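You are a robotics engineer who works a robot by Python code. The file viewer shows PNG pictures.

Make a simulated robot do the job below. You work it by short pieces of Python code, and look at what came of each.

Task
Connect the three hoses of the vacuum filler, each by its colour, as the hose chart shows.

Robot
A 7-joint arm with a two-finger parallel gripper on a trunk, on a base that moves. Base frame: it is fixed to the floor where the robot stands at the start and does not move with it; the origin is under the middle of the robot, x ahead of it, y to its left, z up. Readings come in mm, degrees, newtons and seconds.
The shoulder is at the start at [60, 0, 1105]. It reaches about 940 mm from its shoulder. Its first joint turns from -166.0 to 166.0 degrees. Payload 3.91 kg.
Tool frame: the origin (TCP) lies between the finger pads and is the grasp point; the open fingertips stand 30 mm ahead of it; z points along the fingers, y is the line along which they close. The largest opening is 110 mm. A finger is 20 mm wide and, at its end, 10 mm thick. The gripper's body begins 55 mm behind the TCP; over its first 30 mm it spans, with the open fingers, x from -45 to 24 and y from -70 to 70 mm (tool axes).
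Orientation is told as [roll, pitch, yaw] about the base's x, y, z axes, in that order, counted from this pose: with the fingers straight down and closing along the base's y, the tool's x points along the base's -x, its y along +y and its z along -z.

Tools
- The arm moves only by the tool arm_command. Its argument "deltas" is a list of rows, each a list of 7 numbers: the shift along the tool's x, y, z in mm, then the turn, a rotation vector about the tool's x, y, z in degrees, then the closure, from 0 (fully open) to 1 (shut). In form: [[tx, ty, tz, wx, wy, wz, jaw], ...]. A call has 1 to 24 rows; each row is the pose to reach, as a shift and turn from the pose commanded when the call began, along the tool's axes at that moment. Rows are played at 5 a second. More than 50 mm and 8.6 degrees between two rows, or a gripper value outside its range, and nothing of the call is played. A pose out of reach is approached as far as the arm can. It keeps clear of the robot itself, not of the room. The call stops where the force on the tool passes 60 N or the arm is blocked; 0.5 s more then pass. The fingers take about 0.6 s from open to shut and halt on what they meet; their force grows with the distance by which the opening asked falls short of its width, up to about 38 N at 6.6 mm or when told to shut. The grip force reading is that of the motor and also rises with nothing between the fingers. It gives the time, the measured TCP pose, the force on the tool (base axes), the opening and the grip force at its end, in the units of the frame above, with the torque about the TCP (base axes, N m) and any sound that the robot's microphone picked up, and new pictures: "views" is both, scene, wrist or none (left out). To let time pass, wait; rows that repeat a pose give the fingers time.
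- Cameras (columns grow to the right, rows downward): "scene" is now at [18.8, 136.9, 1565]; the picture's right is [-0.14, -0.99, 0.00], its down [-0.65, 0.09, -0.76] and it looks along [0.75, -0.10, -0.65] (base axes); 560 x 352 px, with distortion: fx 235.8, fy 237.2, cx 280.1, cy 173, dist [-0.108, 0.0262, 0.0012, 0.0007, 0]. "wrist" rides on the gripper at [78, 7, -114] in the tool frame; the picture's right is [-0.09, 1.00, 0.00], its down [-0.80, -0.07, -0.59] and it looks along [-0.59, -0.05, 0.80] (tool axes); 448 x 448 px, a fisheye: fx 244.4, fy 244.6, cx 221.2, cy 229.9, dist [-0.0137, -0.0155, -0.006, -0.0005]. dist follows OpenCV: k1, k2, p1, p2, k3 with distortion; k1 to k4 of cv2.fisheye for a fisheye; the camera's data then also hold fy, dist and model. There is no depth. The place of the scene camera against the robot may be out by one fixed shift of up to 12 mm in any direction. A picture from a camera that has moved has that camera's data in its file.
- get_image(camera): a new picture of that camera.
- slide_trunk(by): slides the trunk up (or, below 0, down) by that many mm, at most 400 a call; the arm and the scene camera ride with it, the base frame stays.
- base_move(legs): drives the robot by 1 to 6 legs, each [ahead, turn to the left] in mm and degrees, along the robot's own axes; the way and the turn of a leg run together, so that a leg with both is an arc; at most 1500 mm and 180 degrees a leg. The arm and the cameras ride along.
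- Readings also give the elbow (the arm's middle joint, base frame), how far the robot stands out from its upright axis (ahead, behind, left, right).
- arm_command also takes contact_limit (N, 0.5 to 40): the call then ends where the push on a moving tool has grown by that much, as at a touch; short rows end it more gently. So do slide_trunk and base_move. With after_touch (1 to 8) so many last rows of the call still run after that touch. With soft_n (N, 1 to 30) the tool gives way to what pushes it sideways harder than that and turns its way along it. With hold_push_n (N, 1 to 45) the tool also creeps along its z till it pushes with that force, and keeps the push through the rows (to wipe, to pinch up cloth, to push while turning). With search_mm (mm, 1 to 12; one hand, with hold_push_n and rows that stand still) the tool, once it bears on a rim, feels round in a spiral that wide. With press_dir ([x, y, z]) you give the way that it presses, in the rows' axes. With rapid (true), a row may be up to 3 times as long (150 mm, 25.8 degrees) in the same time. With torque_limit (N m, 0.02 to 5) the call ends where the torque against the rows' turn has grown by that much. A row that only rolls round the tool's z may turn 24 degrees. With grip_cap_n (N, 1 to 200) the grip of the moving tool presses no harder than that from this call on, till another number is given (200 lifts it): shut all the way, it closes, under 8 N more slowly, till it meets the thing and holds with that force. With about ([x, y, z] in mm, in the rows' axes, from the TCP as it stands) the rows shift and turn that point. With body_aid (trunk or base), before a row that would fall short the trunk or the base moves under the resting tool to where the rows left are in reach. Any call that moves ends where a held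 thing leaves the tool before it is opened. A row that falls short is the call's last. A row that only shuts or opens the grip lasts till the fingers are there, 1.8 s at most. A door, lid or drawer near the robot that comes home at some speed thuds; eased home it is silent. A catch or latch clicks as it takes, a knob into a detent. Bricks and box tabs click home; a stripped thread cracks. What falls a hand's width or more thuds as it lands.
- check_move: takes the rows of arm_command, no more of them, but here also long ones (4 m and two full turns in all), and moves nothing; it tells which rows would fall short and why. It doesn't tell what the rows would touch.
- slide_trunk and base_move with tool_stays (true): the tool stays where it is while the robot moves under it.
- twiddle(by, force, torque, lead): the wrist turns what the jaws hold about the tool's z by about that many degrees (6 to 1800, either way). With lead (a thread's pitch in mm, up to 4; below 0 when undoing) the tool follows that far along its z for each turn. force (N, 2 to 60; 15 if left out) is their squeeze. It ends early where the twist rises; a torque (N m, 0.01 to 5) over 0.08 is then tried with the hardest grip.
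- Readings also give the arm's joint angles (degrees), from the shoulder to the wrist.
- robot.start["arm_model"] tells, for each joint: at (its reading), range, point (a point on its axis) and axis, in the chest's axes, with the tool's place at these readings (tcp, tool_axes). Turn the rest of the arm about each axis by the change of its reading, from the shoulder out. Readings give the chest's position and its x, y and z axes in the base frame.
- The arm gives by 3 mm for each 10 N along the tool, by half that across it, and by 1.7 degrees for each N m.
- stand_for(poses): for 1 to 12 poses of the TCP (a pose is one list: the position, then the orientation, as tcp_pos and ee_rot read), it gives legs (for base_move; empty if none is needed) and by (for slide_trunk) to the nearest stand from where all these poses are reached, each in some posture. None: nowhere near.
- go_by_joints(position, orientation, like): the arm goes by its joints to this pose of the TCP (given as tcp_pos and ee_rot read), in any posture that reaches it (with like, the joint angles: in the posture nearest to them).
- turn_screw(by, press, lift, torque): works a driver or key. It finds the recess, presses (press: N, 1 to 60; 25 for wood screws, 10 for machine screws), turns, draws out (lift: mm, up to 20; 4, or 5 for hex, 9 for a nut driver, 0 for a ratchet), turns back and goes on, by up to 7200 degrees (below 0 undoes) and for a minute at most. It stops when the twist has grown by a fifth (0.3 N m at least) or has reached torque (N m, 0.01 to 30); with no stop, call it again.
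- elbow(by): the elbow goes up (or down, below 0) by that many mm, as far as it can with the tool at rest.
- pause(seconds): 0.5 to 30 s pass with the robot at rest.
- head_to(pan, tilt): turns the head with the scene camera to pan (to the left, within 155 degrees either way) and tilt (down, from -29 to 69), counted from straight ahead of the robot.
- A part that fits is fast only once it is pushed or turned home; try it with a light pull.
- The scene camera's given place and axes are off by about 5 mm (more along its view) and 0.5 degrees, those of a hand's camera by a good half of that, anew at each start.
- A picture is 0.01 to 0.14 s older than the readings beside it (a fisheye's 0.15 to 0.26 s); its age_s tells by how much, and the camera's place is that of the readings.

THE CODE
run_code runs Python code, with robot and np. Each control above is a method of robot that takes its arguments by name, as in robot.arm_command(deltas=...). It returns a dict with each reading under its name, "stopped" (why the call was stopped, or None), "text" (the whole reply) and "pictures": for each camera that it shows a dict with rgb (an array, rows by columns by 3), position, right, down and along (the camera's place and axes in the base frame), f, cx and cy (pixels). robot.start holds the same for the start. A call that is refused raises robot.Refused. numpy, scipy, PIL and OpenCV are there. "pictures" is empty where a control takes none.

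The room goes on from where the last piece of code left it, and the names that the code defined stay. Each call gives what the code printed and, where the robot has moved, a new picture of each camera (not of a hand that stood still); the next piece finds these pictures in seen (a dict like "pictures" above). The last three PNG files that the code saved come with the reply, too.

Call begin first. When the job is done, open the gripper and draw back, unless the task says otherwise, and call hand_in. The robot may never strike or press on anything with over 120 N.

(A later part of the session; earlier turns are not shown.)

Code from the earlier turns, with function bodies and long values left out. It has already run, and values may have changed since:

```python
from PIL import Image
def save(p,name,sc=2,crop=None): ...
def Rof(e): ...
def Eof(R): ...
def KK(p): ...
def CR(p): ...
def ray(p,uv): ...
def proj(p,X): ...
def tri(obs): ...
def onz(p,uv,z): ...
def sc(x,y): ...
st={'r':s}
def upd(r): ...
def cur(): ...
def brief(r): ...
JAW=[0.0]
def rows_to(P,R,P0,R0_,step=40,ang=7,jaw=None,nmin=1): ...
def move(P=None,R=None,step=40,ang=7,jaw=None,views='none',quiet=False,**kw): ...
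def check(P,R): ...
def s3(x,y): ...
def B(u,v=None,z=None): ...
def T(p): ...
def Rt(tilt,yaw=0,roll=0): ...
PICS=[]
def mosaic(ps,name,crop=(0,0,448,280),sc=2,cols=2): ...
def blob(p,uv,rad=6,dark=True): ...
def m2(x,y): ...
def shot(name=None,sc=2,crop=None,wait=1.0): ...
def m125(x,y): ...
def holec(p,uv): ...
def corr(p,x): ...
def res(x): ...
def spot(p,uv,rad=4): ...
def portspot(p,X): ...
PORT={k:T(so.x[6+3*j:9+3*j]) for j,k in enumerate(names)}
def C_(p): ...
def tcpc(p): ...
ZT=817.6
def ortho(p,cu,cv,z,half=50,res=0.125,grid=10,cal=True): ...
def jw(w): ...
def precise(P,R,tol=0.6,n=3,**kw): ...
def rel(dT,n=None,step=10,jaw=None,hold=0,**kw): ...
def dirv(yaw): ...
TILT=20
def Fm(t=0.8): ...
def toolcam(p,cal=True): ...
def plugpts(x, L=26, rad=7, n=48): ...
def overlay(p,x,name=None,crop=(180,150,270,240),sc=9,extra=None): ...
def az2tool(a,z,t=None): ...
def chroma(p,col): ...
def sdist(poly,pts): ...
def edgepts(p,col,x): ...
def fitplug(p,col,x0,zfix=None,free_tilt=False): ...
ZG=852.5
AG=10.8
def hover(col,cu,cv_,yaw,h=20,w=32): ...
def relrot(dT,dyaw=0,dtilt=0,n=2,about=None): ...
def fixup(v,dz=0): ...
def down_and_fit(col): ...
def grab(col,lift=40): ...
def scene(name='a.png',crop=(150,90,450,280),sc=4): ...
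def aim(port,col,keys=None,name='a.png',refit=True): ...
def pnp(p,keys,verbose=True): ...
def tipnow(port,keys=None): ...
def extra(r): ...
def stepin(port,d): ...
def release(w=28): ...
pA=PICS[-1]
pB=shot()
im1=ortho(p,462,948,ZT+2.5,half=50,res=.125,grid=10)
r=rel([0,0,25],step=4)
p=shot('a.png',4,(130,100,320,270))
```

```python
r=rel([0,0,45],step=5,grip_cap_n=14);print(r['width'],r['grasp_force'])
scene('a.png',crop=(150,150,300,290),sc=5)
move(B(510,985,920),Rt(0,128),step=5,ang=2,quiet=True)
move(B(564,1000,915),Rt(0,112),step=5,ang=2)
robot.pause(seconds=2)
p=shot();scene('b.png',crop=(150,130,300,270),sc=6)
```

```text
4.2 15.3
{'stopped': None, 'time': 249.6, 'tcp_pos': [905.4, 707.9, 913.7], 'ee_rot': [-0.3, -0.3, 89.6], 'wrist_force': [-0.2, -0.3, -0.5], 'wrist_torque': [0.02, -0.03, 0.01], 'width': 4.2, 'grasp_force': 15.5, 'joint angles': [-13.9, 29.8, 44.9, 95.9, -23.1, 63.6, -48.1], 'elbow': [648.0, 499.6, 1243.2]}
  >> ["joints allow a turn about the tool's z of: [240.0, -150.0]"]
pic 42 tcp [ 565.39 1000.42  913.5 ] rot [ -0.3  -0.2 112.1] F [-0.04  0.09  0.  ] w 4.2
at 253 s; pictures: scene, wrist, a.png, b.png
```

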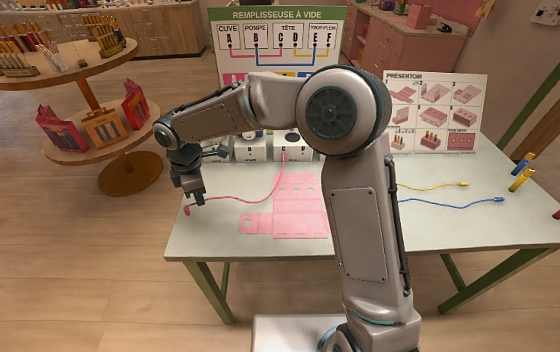

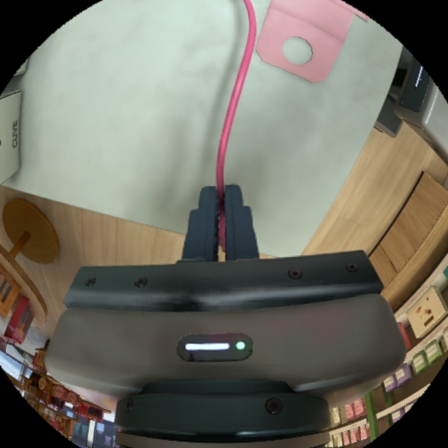

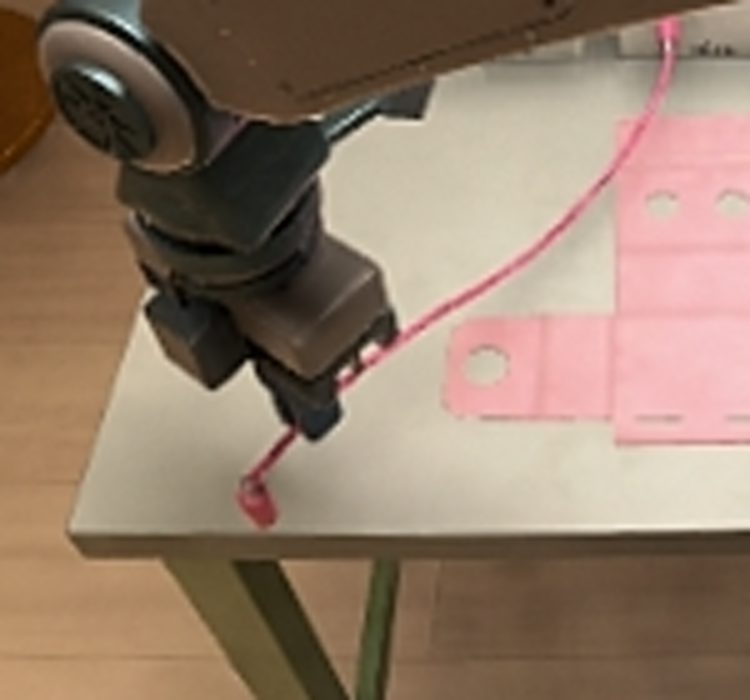

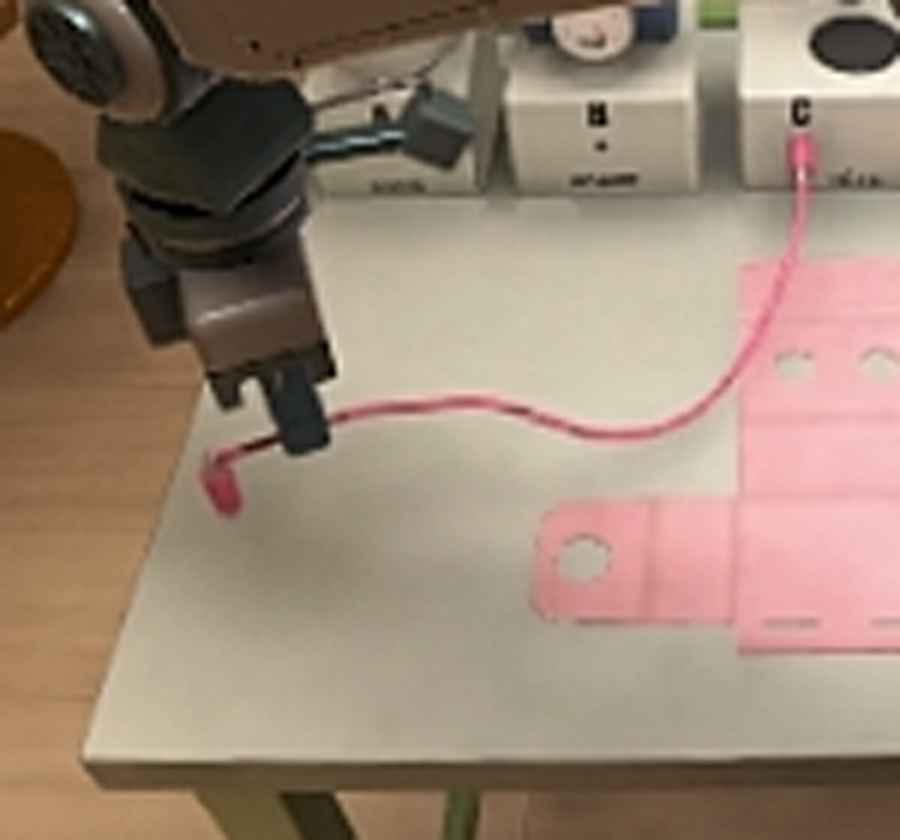

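```python
rel([-8,4,-13],step=3)
d=-dirv(120)
pts=[d*12+[0,0,-5],d*24+[0,0,-13],d*36+[0,0,-25],d*46+[0,0,-37],d*52+[0,0,-45]]
_,Rc=cur();rows=[];prev=np.zeros(3)
for q in pts:
    for k in (1,2,3,4): rows.append([*map(float,Rc.T@B(prev+(q-prev)*k/4)),0,0,0,JAW[0]])
    prev=q
r=upd(robot.arm_command(deltas=rows,views='none',contact_limit=6));brief(r)
p=shot();scene('b.png',crop=(150,130,300,270),sc=6)
```

```text
{'stopped': None, 'time': 259.7, 'tcp_pos': [905.8, 664.5, 856.8], 'ee_rot': [-0.3, -0.2, 89.6], 'wrist_force': [0.0, -0.2, 0.3], 'wrist_torque': [-0.02, 0.0, -0.01], 'width': 4.2, 'grasp_force': 15.5, 'joint angles': [-9.9, 31.7, 42.4, 103.2, -25.7, 54.7, -50.3], 'elbow': [659.7, 484.2, 1235.6]}
  >> ["joints allow a turn about the tool's z of: [290.0, -150.0]"]
pic 43 tcp [582.65 960.59 856.9 ] rot [ -0.3  -0.2 112.1] F [ 0.84 -0.19 -0.1 ] w 4.2
at 261 s; pictures: scene, wrist, b.png
```

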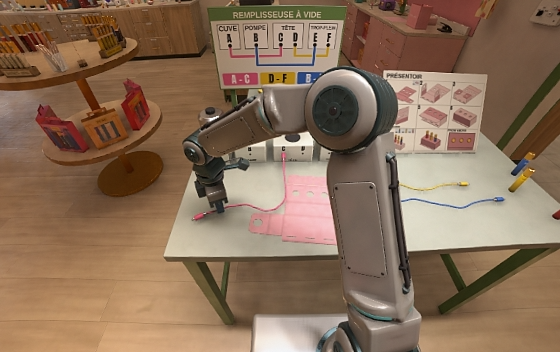

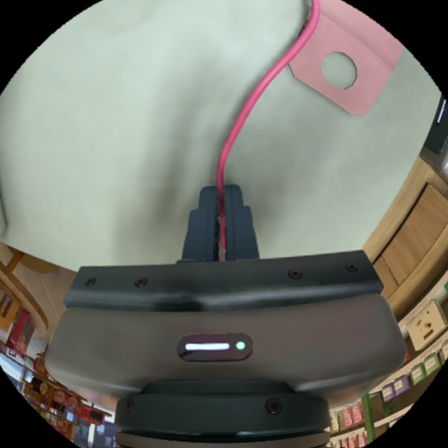

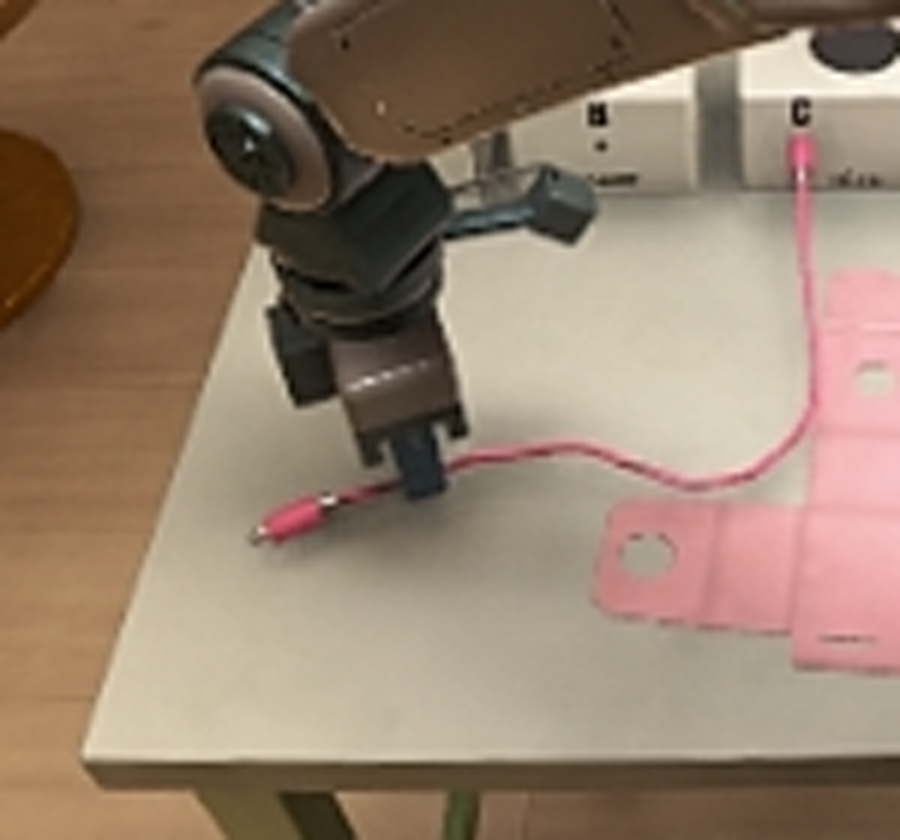

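```python
r=rel([0,0,-4.5],step=1,contact_limit=3)
r=rel([0,0,0],jaw=jw(9),hold=3,grip_cap_n=200);robot.pause(seconds=1.5)
scene('a.png',crop=(150,130,300,270),sc=6)
r=rel([0,0,0],jaw=jw(24),hold=3);robot.pause(seconds=1.5)
p=shot();S=scene('b.png',crop=(150,130,300,270),sc=6)
Image.fromarray(ortho(p,560,1000,ZT+7,half=60,res=.15,grid=10)).save('c.png')
```

```text
pic 44 tcp [582.49 960.2  851.1 ] rot [ -0.3  -0.3 112.1] F [ 0.05  0.13 -0.8 ] w 24.2
at 269 s; pictures: scene, wrist, a.png, b.png, c.png
```

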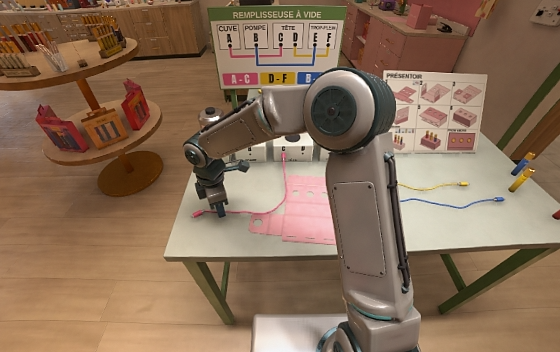

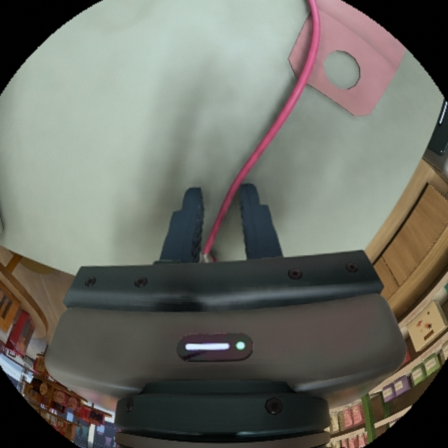

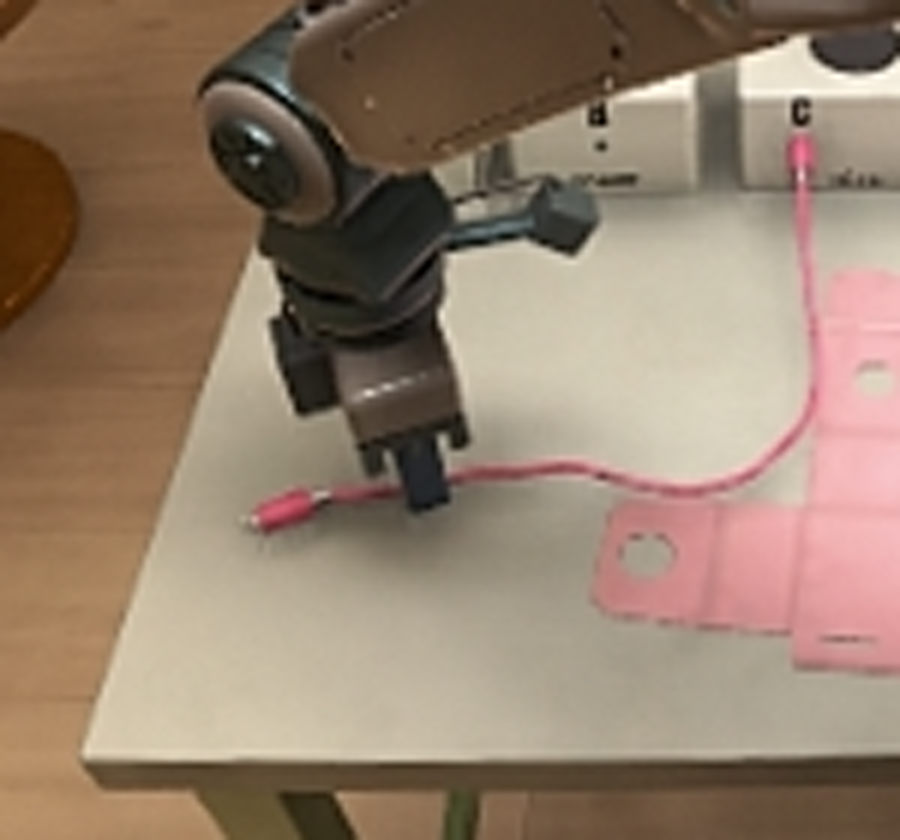

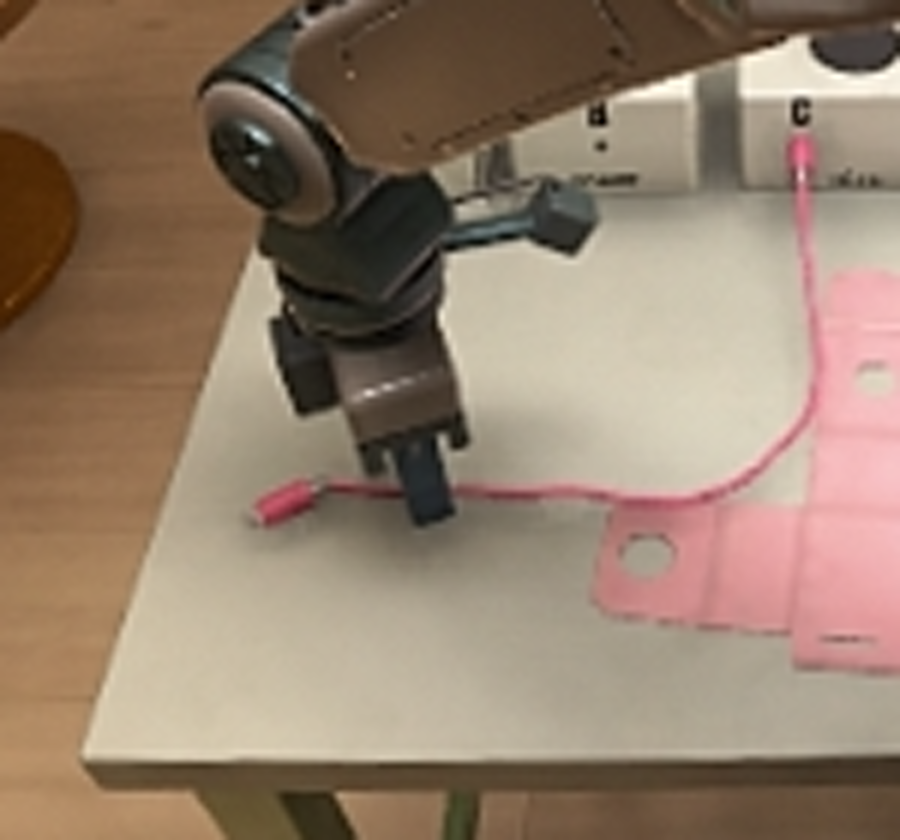

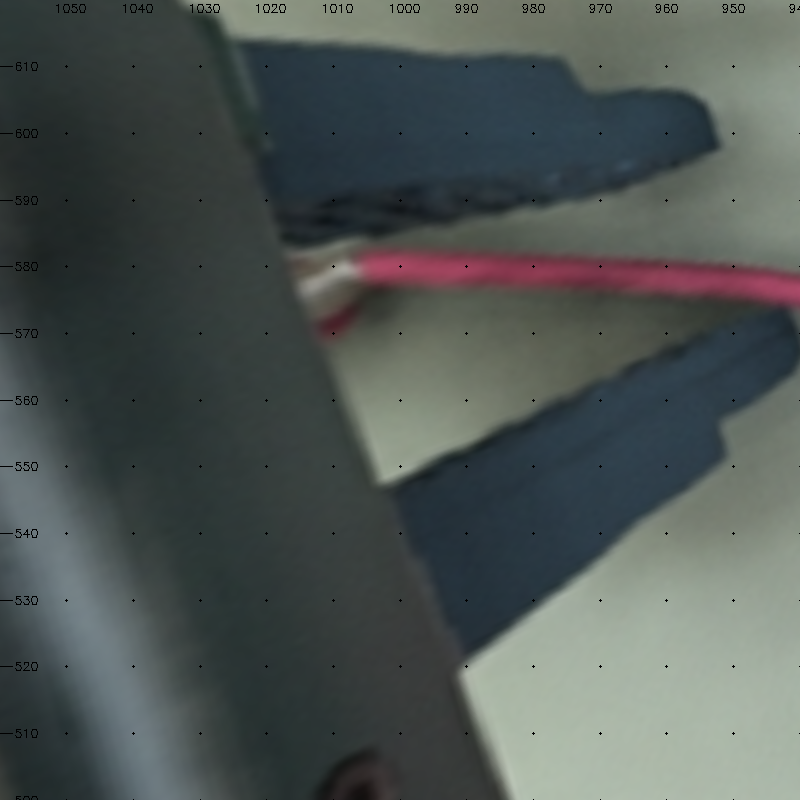

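```python
rel([0,0,2.0])
relrot([1,22,0],0,20,n=8)
p=shot();print(T(tcpc(p)[0]))
Image.fromarray(ortho(p,570,1010,ZT+7,half=50,res=.125,grid=10)).save('c.png');S=scene('b.png',crop=(150,130,300,270),sc=6)
```

```text
pic 45 tcp [583.45 981.92 856.2 ] rot [ -0.2 -20.1 112.1] F [0.25 0.43 0.4 ] w 24.2
[584.46 979.37 855.14]
at 273 s; pictures: scene, wrist, c.png, b.png
```

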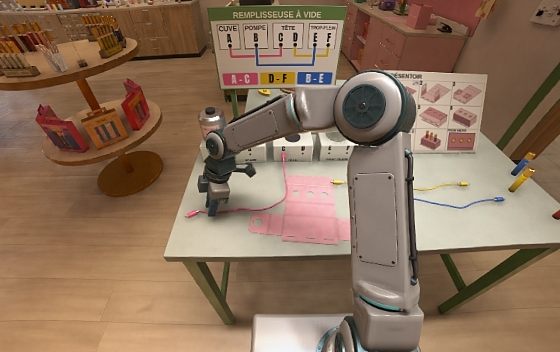

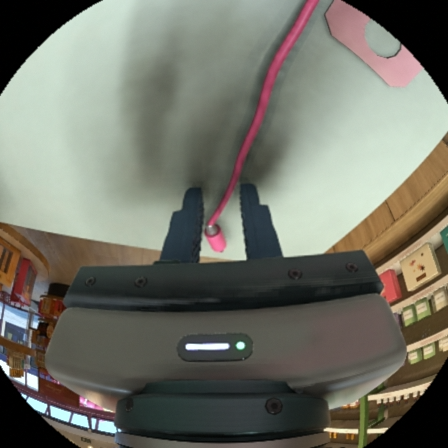

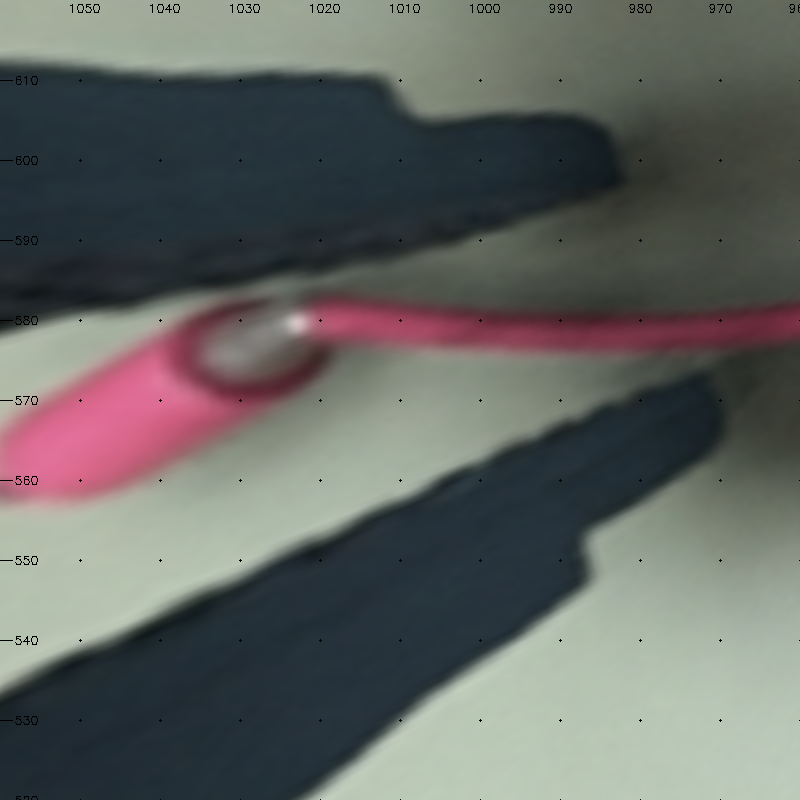

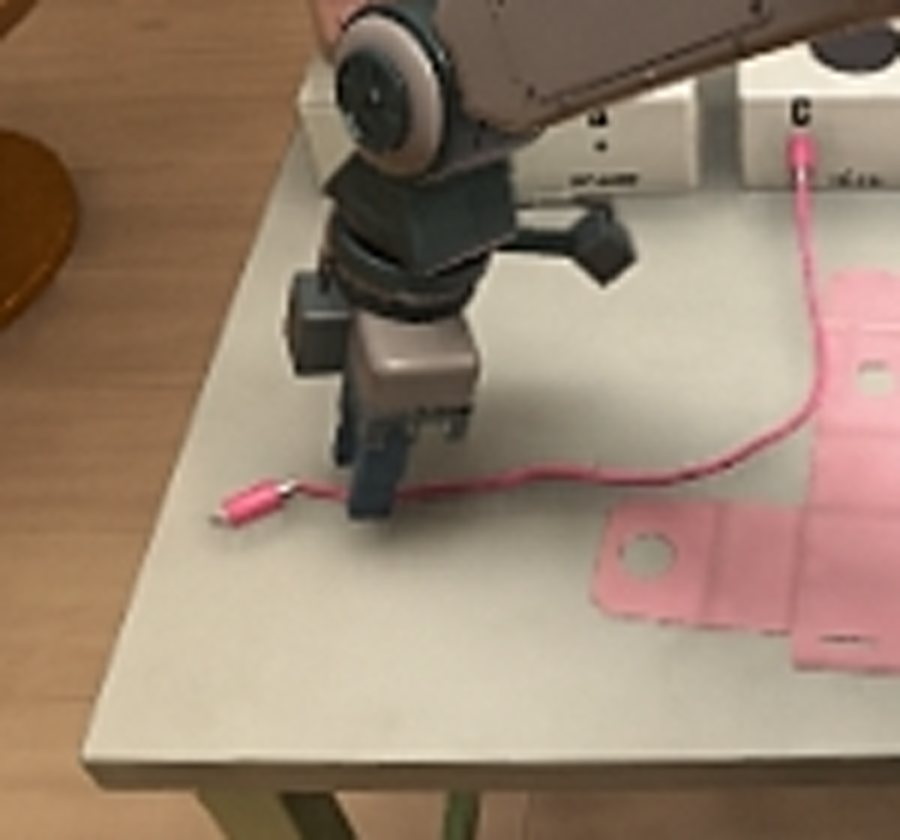

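```python
r=rel([0,0,0],jaw=jw(34),hold=3);robot.pause(seconds=2)
p=shot();Image.fromarray(ortho(p,570,1020,ZT+7,half=50,res=.125,grid=10)).save('c.png')
```

```text
pic 46 tcp [583.54 981.96 856.1 ] rot [ -0.3 -19.9 112.2] F [-0.02 -0.22  0.5 ] w 34.5
at 277 s; pictures: scene, wrist, c.png
```

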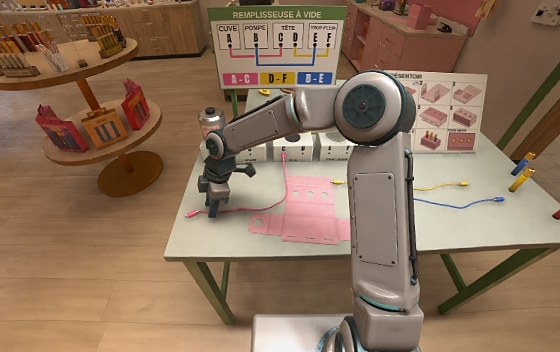

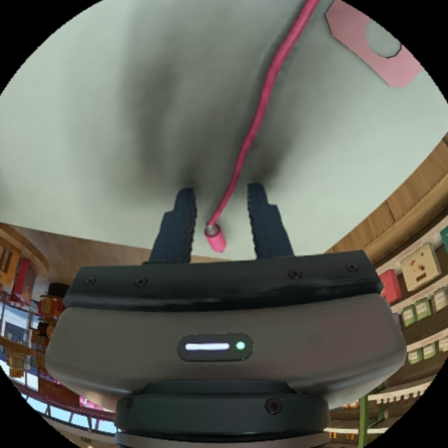

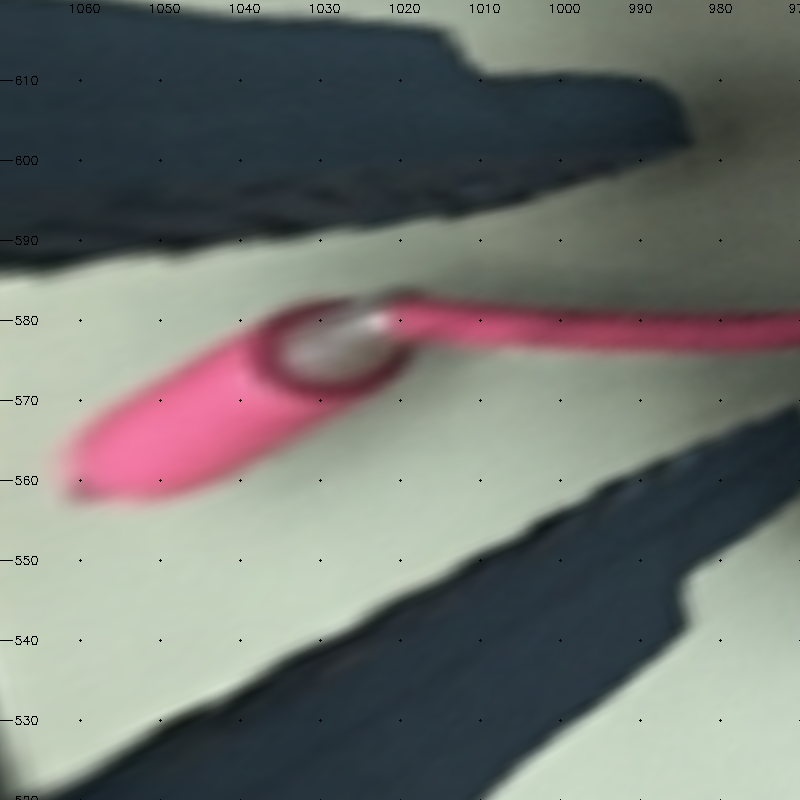

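```python
def hover2(col,cu,cv_,yaw,h=8):
    G=np.array([cu,cv_,0])-AG*dirv(yaw);G[2]=ZG+h
    precise(B(G),Rt(TILT,yaw),tol=1.5,n=1,step=8,ang=3)
    p=shot();zr=ZT+7-(T(tcpc(p)[0])[2]+T(p['tcp'])[2])/2
    x,E,v=fitplug(p,col,np.r_[az2tool(AG,zr),TILT,0],zfix=zr)
    overlay(p,x,'a.png',crop=(170,130,280,240),sc=7)
    st['yaw']=yaw;st['v']=v;st['zr']=zr
    return v
rel([0,0,6]);hover2('p',570.5,1039.5,118);brief(st['r'])
```

```text
pic 47 tcp [ 574.46 1030.8   859.5 ] rot [  0.2 -20.1 118. ] F [-0.64  0.49 -0.3 ] w 34.5
fit a,y,yaw,z,dr [ 10.73   0.2    2.46 -28.    -0.39] rms 0.2
{'stopped': None, 'time': 281.5, 'tcp_pos': [925.2, 732.5, 859.5], 'ee_rot': [0.2, -20.1, 95.5], 'wrist_force': [-0.4, 0.7, -0.3], 'wrist_torque': [0.02, -0.03, 0.01], 'width': 34.5, 'grasp_force': 0.0, 'joint angles': [-4.7, 40.4, 52.2, 97.7, -15.6, 49.3, -62.4], 'elbow': [689.9, 449.9, 1197.4]}
  >> ['mean force: [-0.48, 0.01, -0.08]']
at 281 s; pictures: scene, wrist, a.png
```

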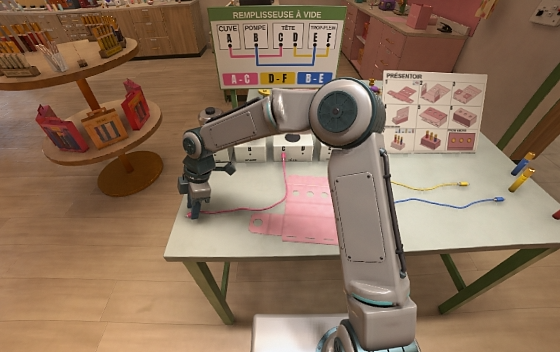

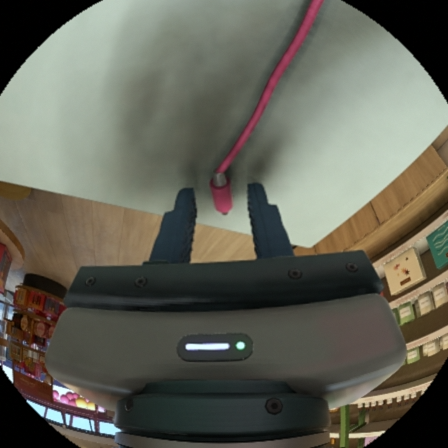

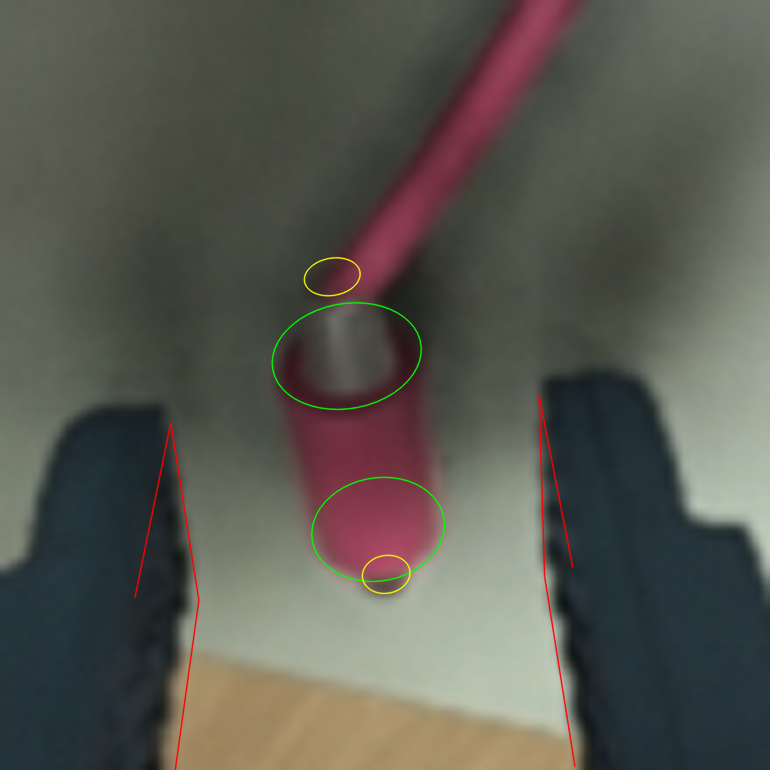

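```python
Image.fromarray(down_and_fit('p')).save('a.png')
grab('p',lift=50)
```

```text
stopped in row 16: the force on the tool changed by as much as was asked; the commanded pose now lies on the row's line, as far along as the tool got [ 575.31 1032.13  851.4 ]
touch [0.29 0.34 2.8 ] [ 575.37 1032.26  851.4 ]
pic 48 tcp [ 575.37 1032.26  851.4 ] rot [  0.1 -20.2 120.6] F [ 0.3 -0.2  0.6] w 34.4
fit a,y,yaw,z,dr [ 10.99   0.43  -0.44 -28.    -0.29] rms 0.22
pic 49 tcp [ 575.51 1032.43  851.4 ] rot [  0.1 -20.2 120.6] F [ 0.15 -0.37  1.  ] w 13.0
fit a,y,yaw,z,dr [ 11.38  -0.33  -0.07 -28.    -0.31] rms 0.2
{'stopped': None, 'time': 294.5, 'tcp_pos': [925.5, 733.2, 901.8], 'ee_rot': [0.1, -20.3, 98.1], 'wrist_force': [0.8, -0.5, 0.0], 'wrist_torque': [0.01, 0.0, 0.01], 'width': 13.0, 'grasp_force': 37.9, 'joint angles': [-3.2, 38.0, 55.1, 94.6, -13.5, 55.3, -65.0], 'elbow': [680.5, 450.6, 1212.8]}
  >> ["joints allow a turn about the tool's z of: [270.0, -140.0]"]
pic 50 tcp [ 574.6  1031.51  901.6 ] rot [  0.  -20.2 120.6] F [ 0.19 -0.46 -0.5 ] w 13.0
fit a,y,yaw,z,dr [ 11.25  -0.2   -0.43 -28.    -0.35] rms 0.31
(np.float64(852.6547200002473), np.float64(851.4))
at 296 s; pictures: scene, wrist, a.png, b.png
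```

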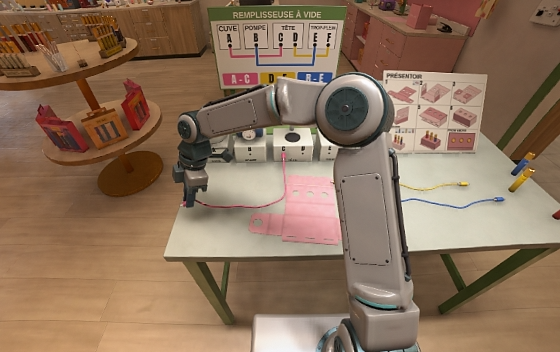

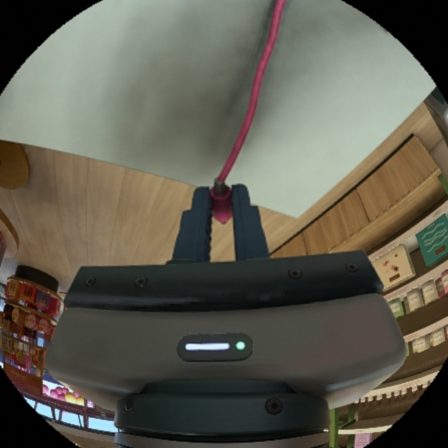

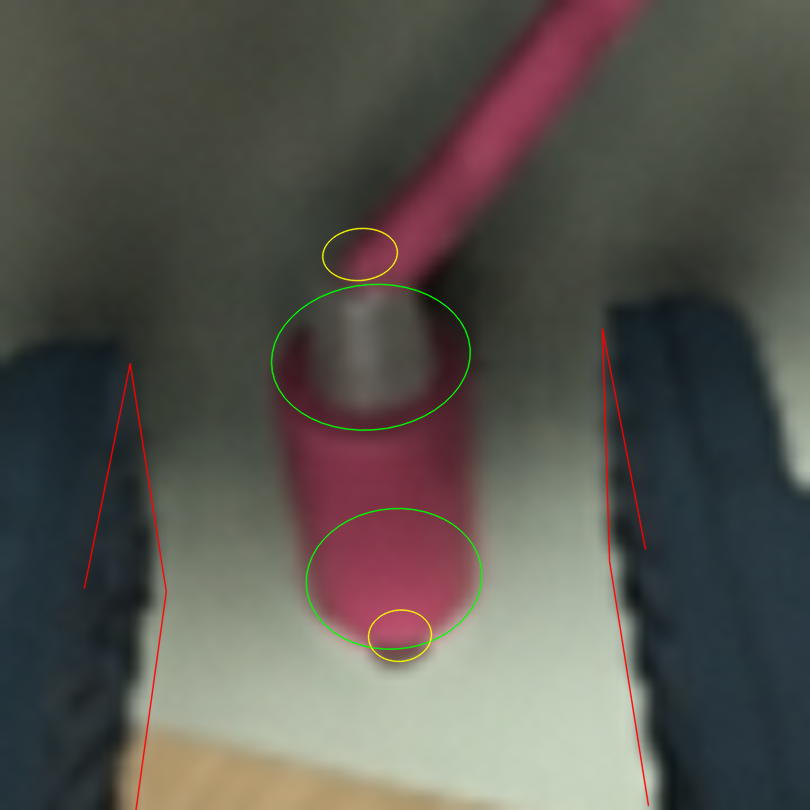

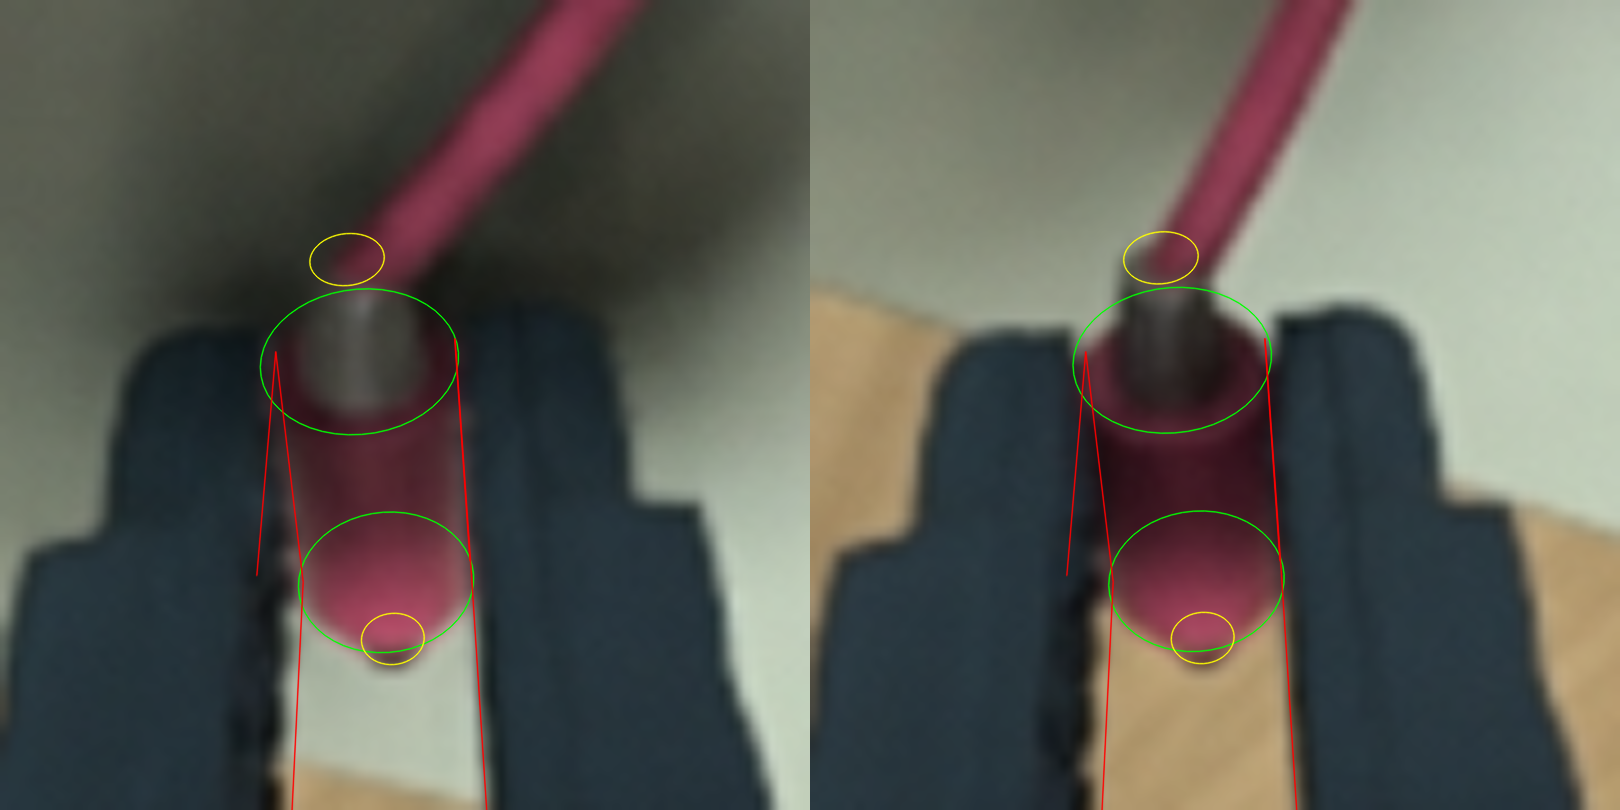

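```python
move(B(590,1030,990),Rt(20,105),step=10,ang=4,quiet=True)
move(B(640,1030,1000),Rt(20,60),step=10,ang=4,quiet=True)
move(B(720,1010,990),Rt(20,0),step=10,ang=4,quiet=True)
scene('b.png')
st['zin']=-27.5
precise(B(752,1008.3,885),Rt(20,0),tol=1.5,n=1,step=8);brief(st['r'])
e,ang=aim('A','p',refit=True)
scene('c.png')
```

```text
{'stopped': None, 'time': 308.3, 'tcp_pos': [1080.1, 642.9, 885.0], 'ee_rot': [0.0, -19.9, -22.5], 'wrist_force': [-0.5, 0.5, -0.6], 'wrist_torque': [-0.01, -0.04, 0.01], 'width': 13.0, 'grasp_force': 38.6, 'joint angles': [-32.2, 40.0, 11.3, 76.1, -25.3, 51.1, 52.1], 'elbow': [704.2, 558.8, 1194.4]}
  >> ['mean force: [-0.45, -0.13, 0.23]']
pic 51 tcp [ 751.86 1007.3   885.  ] rot [  0.  -19.9   0. ] F [0.15 0.17 0.5 ] w 13.0
pnp [('A', [-0.0, 0.1]), ('B', [0.2, -0.8]), ('C', [-0.3, 0.6])] [ 0.48  0.36 -0.43 -0.08 -0.19 -0.29]
fit a,y,yaw,z,dr [ 10.92  -0.36   0.41 -28.    -0.49] rms 0.21
tip [ 785.82 1007.04  858.74] err(port-tip) [13.24  1.26 -1.68] axis deg [0.55 0.03]
at 309 s; pictures: scene, wrist, b.png, a.png, c.png
```

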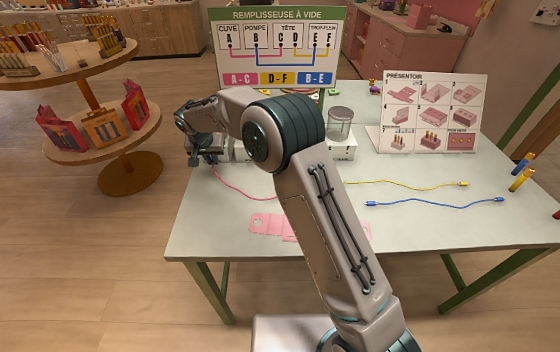

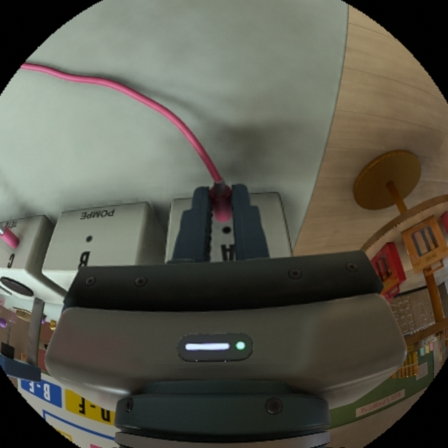

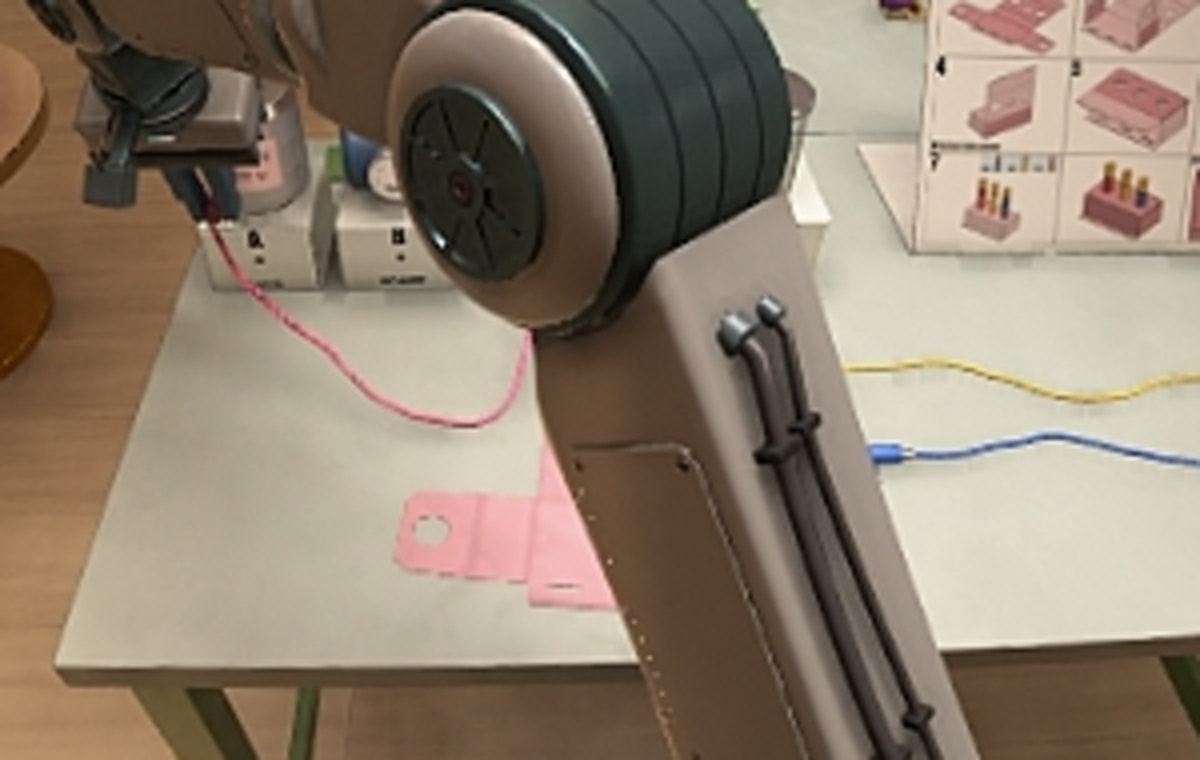

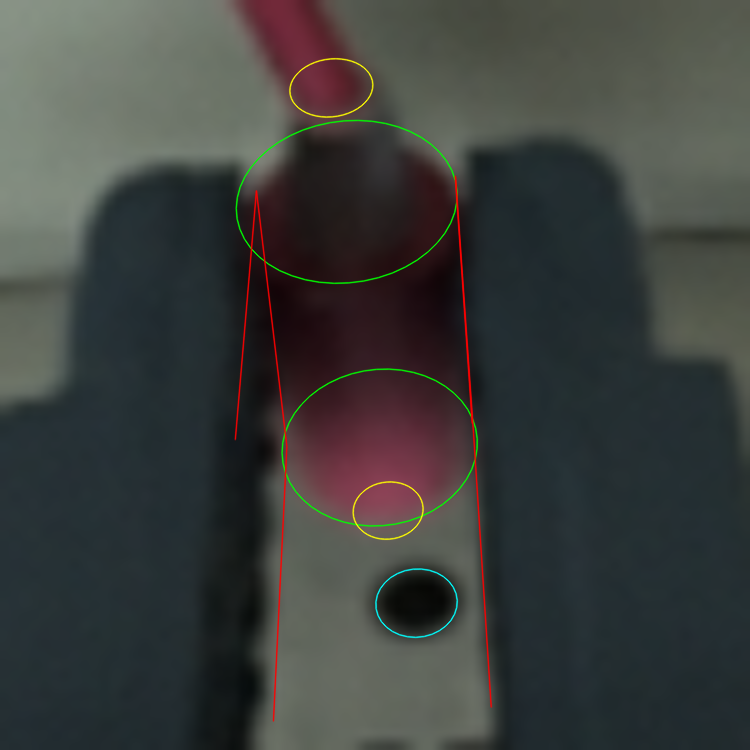

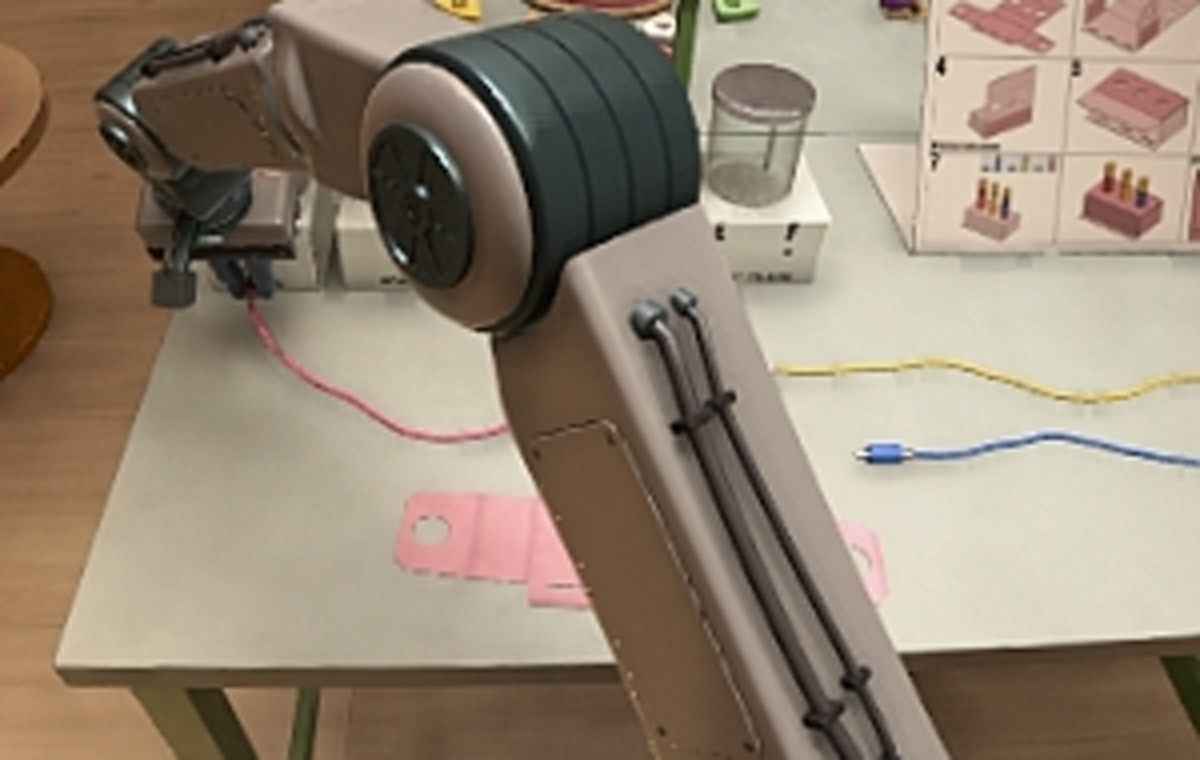

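```python
USED={'C'}
def free(port=None): return [k for k in 'ABCDEF' if k not in USED and k!=port]
def tipnow(port,keys=None,own=False):
    p=robot.get_image(camera='wrist')['pictures']['wrist'];p['tcp'],p['R']=cur();p['width']=st['r']['width']
    P,R,qq=pnp(p,free(None if own else port),verbose=own)
    c,a,ring=plugpts(st['x']);st['lastp']=p;st['PR']=(P,R);return T(P+R@(c+23*a))-PORT[port]
def align(port,gap=6,zb=0.4):
    for i in range(6):
        upd(robot.pause(seconds=.8));t=tipnow(port,own=True);print('  tip-port',t)
        e=np.array([-gap,0,zb])-t
        if abs(e[1])<.5 and abs(e[2])<.55 and abs(e[0])<1.5: break
        rel(e*[1,.8,.8],step=2,contact_limit=4)
    P,R=st['PR'];ph=np.linspace(0,2*np.pi,32);hole=B(PORT[port]+3.25*np.c_[0*ph,np.cos(ph),np.sin(ph)])
    overlay(st['lastp'],st['x'],'a.png',crop=(185,170,260,245),sc=10,extra=[(hole-P)@R])
def feed(port,n=14):
    for i in range(n):
        t,f,ex=stepin(port,[1.5,0,0])
        if f[0]<-6 or ex: break
    return t,f,ex
align('A')
t,f,ex=feed('A')
```

```text
pnp [('A', [0.0, 0.1]), ('B', [-0.0, -0.0])] [-0.08  0.45 -0.2  -0.06 -0.03  0.06]
  tip-port [-12.7   -1.47   1.21]
pnp [('A', [0.0, -0.0]), ('B', [-0.0, 0.0])] [ 0.21  0.16 -0.2  -0.02  0.01 -0.05]
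  tip-port [-6.11  0.39  0.25]
tip-port [-4.52  0.63  0.41] F [0.87 0.25 0.1 ] M [-0.01  0.02 -0.02] w 13.0 []
tip-port [-2.78  0.35 -0.07] F [-0.53  0.75 -0.2 ] M [-0.   -0.02  0.04] w 13.0 []
tip-port [-0.99 -0.19  0.5 ] F [-0.16 -0.93  0.3 ] M [-0.   -0.04 -0.02] w 13.0 []
tip-port [-0.17  0.55  0.32] F [ 0.07  0.35 -0.3 ] M [-0.01  0.03 -0.01] w 13.0 []
tip-port [0.88 0.31 0.57] F [-1.14  0.93 -1.1 ] M [-0.02  0.09 -0.02] w 13.0 []
tip-port [ 2.28 -0.29  0.45] F [-1.8 -1.4 -2. ] M [-0.02  0.14 -0.05] w 13.0 []
tip-port [ 3.31 -0.28  0.12] F [-1.77 -2.79 -2.4 ] M [-0.07  0.12 -0.08] w 13.0 []
tip-port [ 5.18 -0.2  -0.06] F [-0.52 -0.32 -0.1 ] M [-0.01  0.03 -0.01] w 13.0 []
tip-port [ 7.46 -0.73 -0.2 ] F [-0.2 -1.6 -1.3] M [-0.02  0.1  -0.05] w 13.0 []
tip-port [7.22 0.19 0.43] F [-0.21 -1.06 -1.  ] M [-0.07  0.04 -0.02] w 13.0 ['heard: snap']
at 325 s; pictures: scene, wrist, a.png
```

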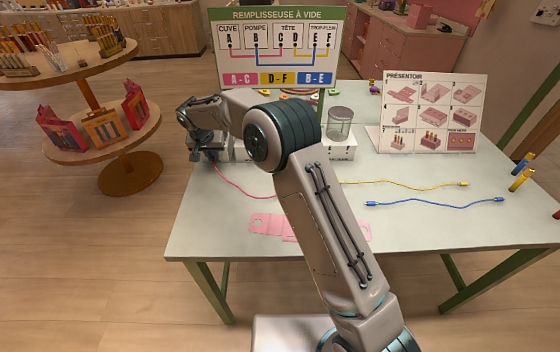

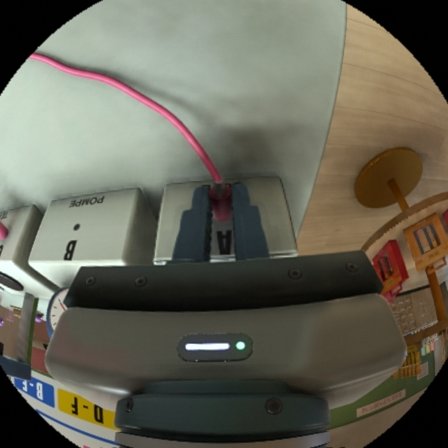

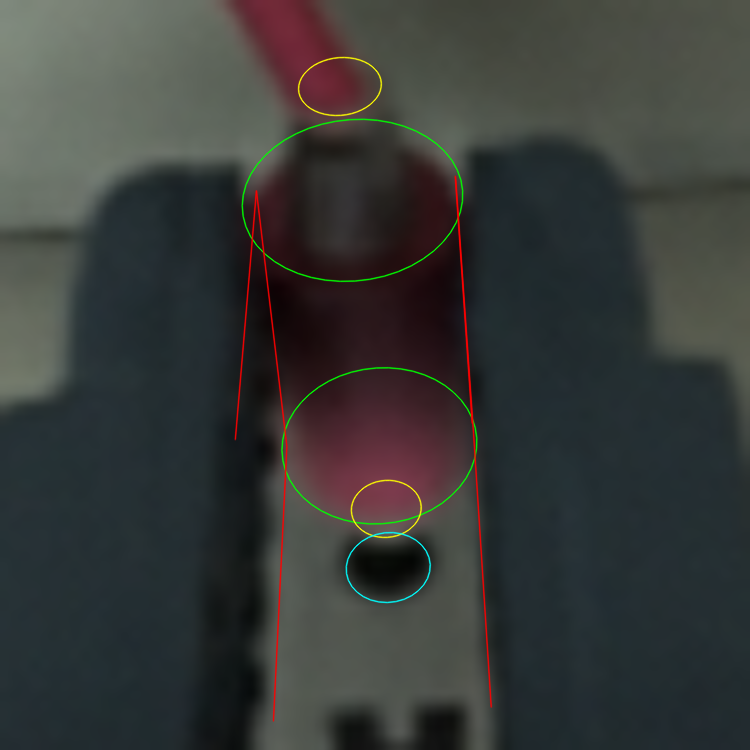

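```python
def seat(port):
    for i in range(8):
        t,f,ex=stepin(port,[0.9,0,0])
        if f[0]<-7: break
    t0=t;print('pull')
    for i in range(10):
        t,f,ex=stepin(port,[-1.0,0,0])
        if f[0]>3 or t[0]<t0[0]-1.5: break
    ok=f[0]>3 and t[0]>t0[0]-1.0
    stepin(port,[0.4*max(f[0],0),0,0]);print('holds',ok);return ok
if seat('A'):
    release();USED.add('A')
    move(B(660,900,1000),Rt(15,0),quiet=True)
    move(B(620,720,1060),Rt(8,0),quiet=True);p=shot()
    Image.fromarray(ortho(p,620,760,ZT+1,half=300,res=.5,grid=50)).save('a.png')
```

```text
tip-port [7.26 0.2  0.42] F [-2.66 -1.43 -0.4 ] M [-0.05  0.02 -0.06] w 13.0 []
tip-port [7.25 0.18 0.42] F [-6.36 -2.42  0.2 ] M [-0.07  0.06 -0.09] w 13.0 []
tip-port [7.29 0.44 0.28] F [-8.45 -2.85 -0.2 ] M [-0.07  0.03 -0.06] w 13.0 []
pull
tip-port [7.28 0.44 0.31] F [-5.07 -1.88  0.2 ] M [-0.02  0.03 -0.11] w 13.0 []
tip-port [7.31 0.42 0.27] F [-4.73 -2.17 -0.3 ] M [-0.01  0.01 -0.06] w 13.0 []
tip-port [ 8.35 -0.69 -0.41] F [-0.41 -0.06  0.7 ] M [-0.01 -0.03 -0.02] w 13.0 []
tip-port [ 8.35 -0.71 -0.42] F [ 2.87 -2.49  0.9 ] M [-0.02 -0.02 -0.04] w 13.0 []
tip-port [ 8.2  -0.51  0.06] F [ 5.26 -0.42  1.  ] M [-0.03 -0.04 -0.02] w 13.0 []
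tip-port [ 8.16 -0.49  0.08] F [ 0.52 -1.52  0.7 ] M [-0.05 -0.05 -0.03] w 13.0 []
holds True
[] 27.9
[]
[]
pic 52 tcp [ 616.28  720.27 1058.9 ] rot [-0.1 -7.8 -0.5] F [-0.49  0.66 -0.3 ] w 27.9
at 343 s; pictures: scene, wrist, a.png
```

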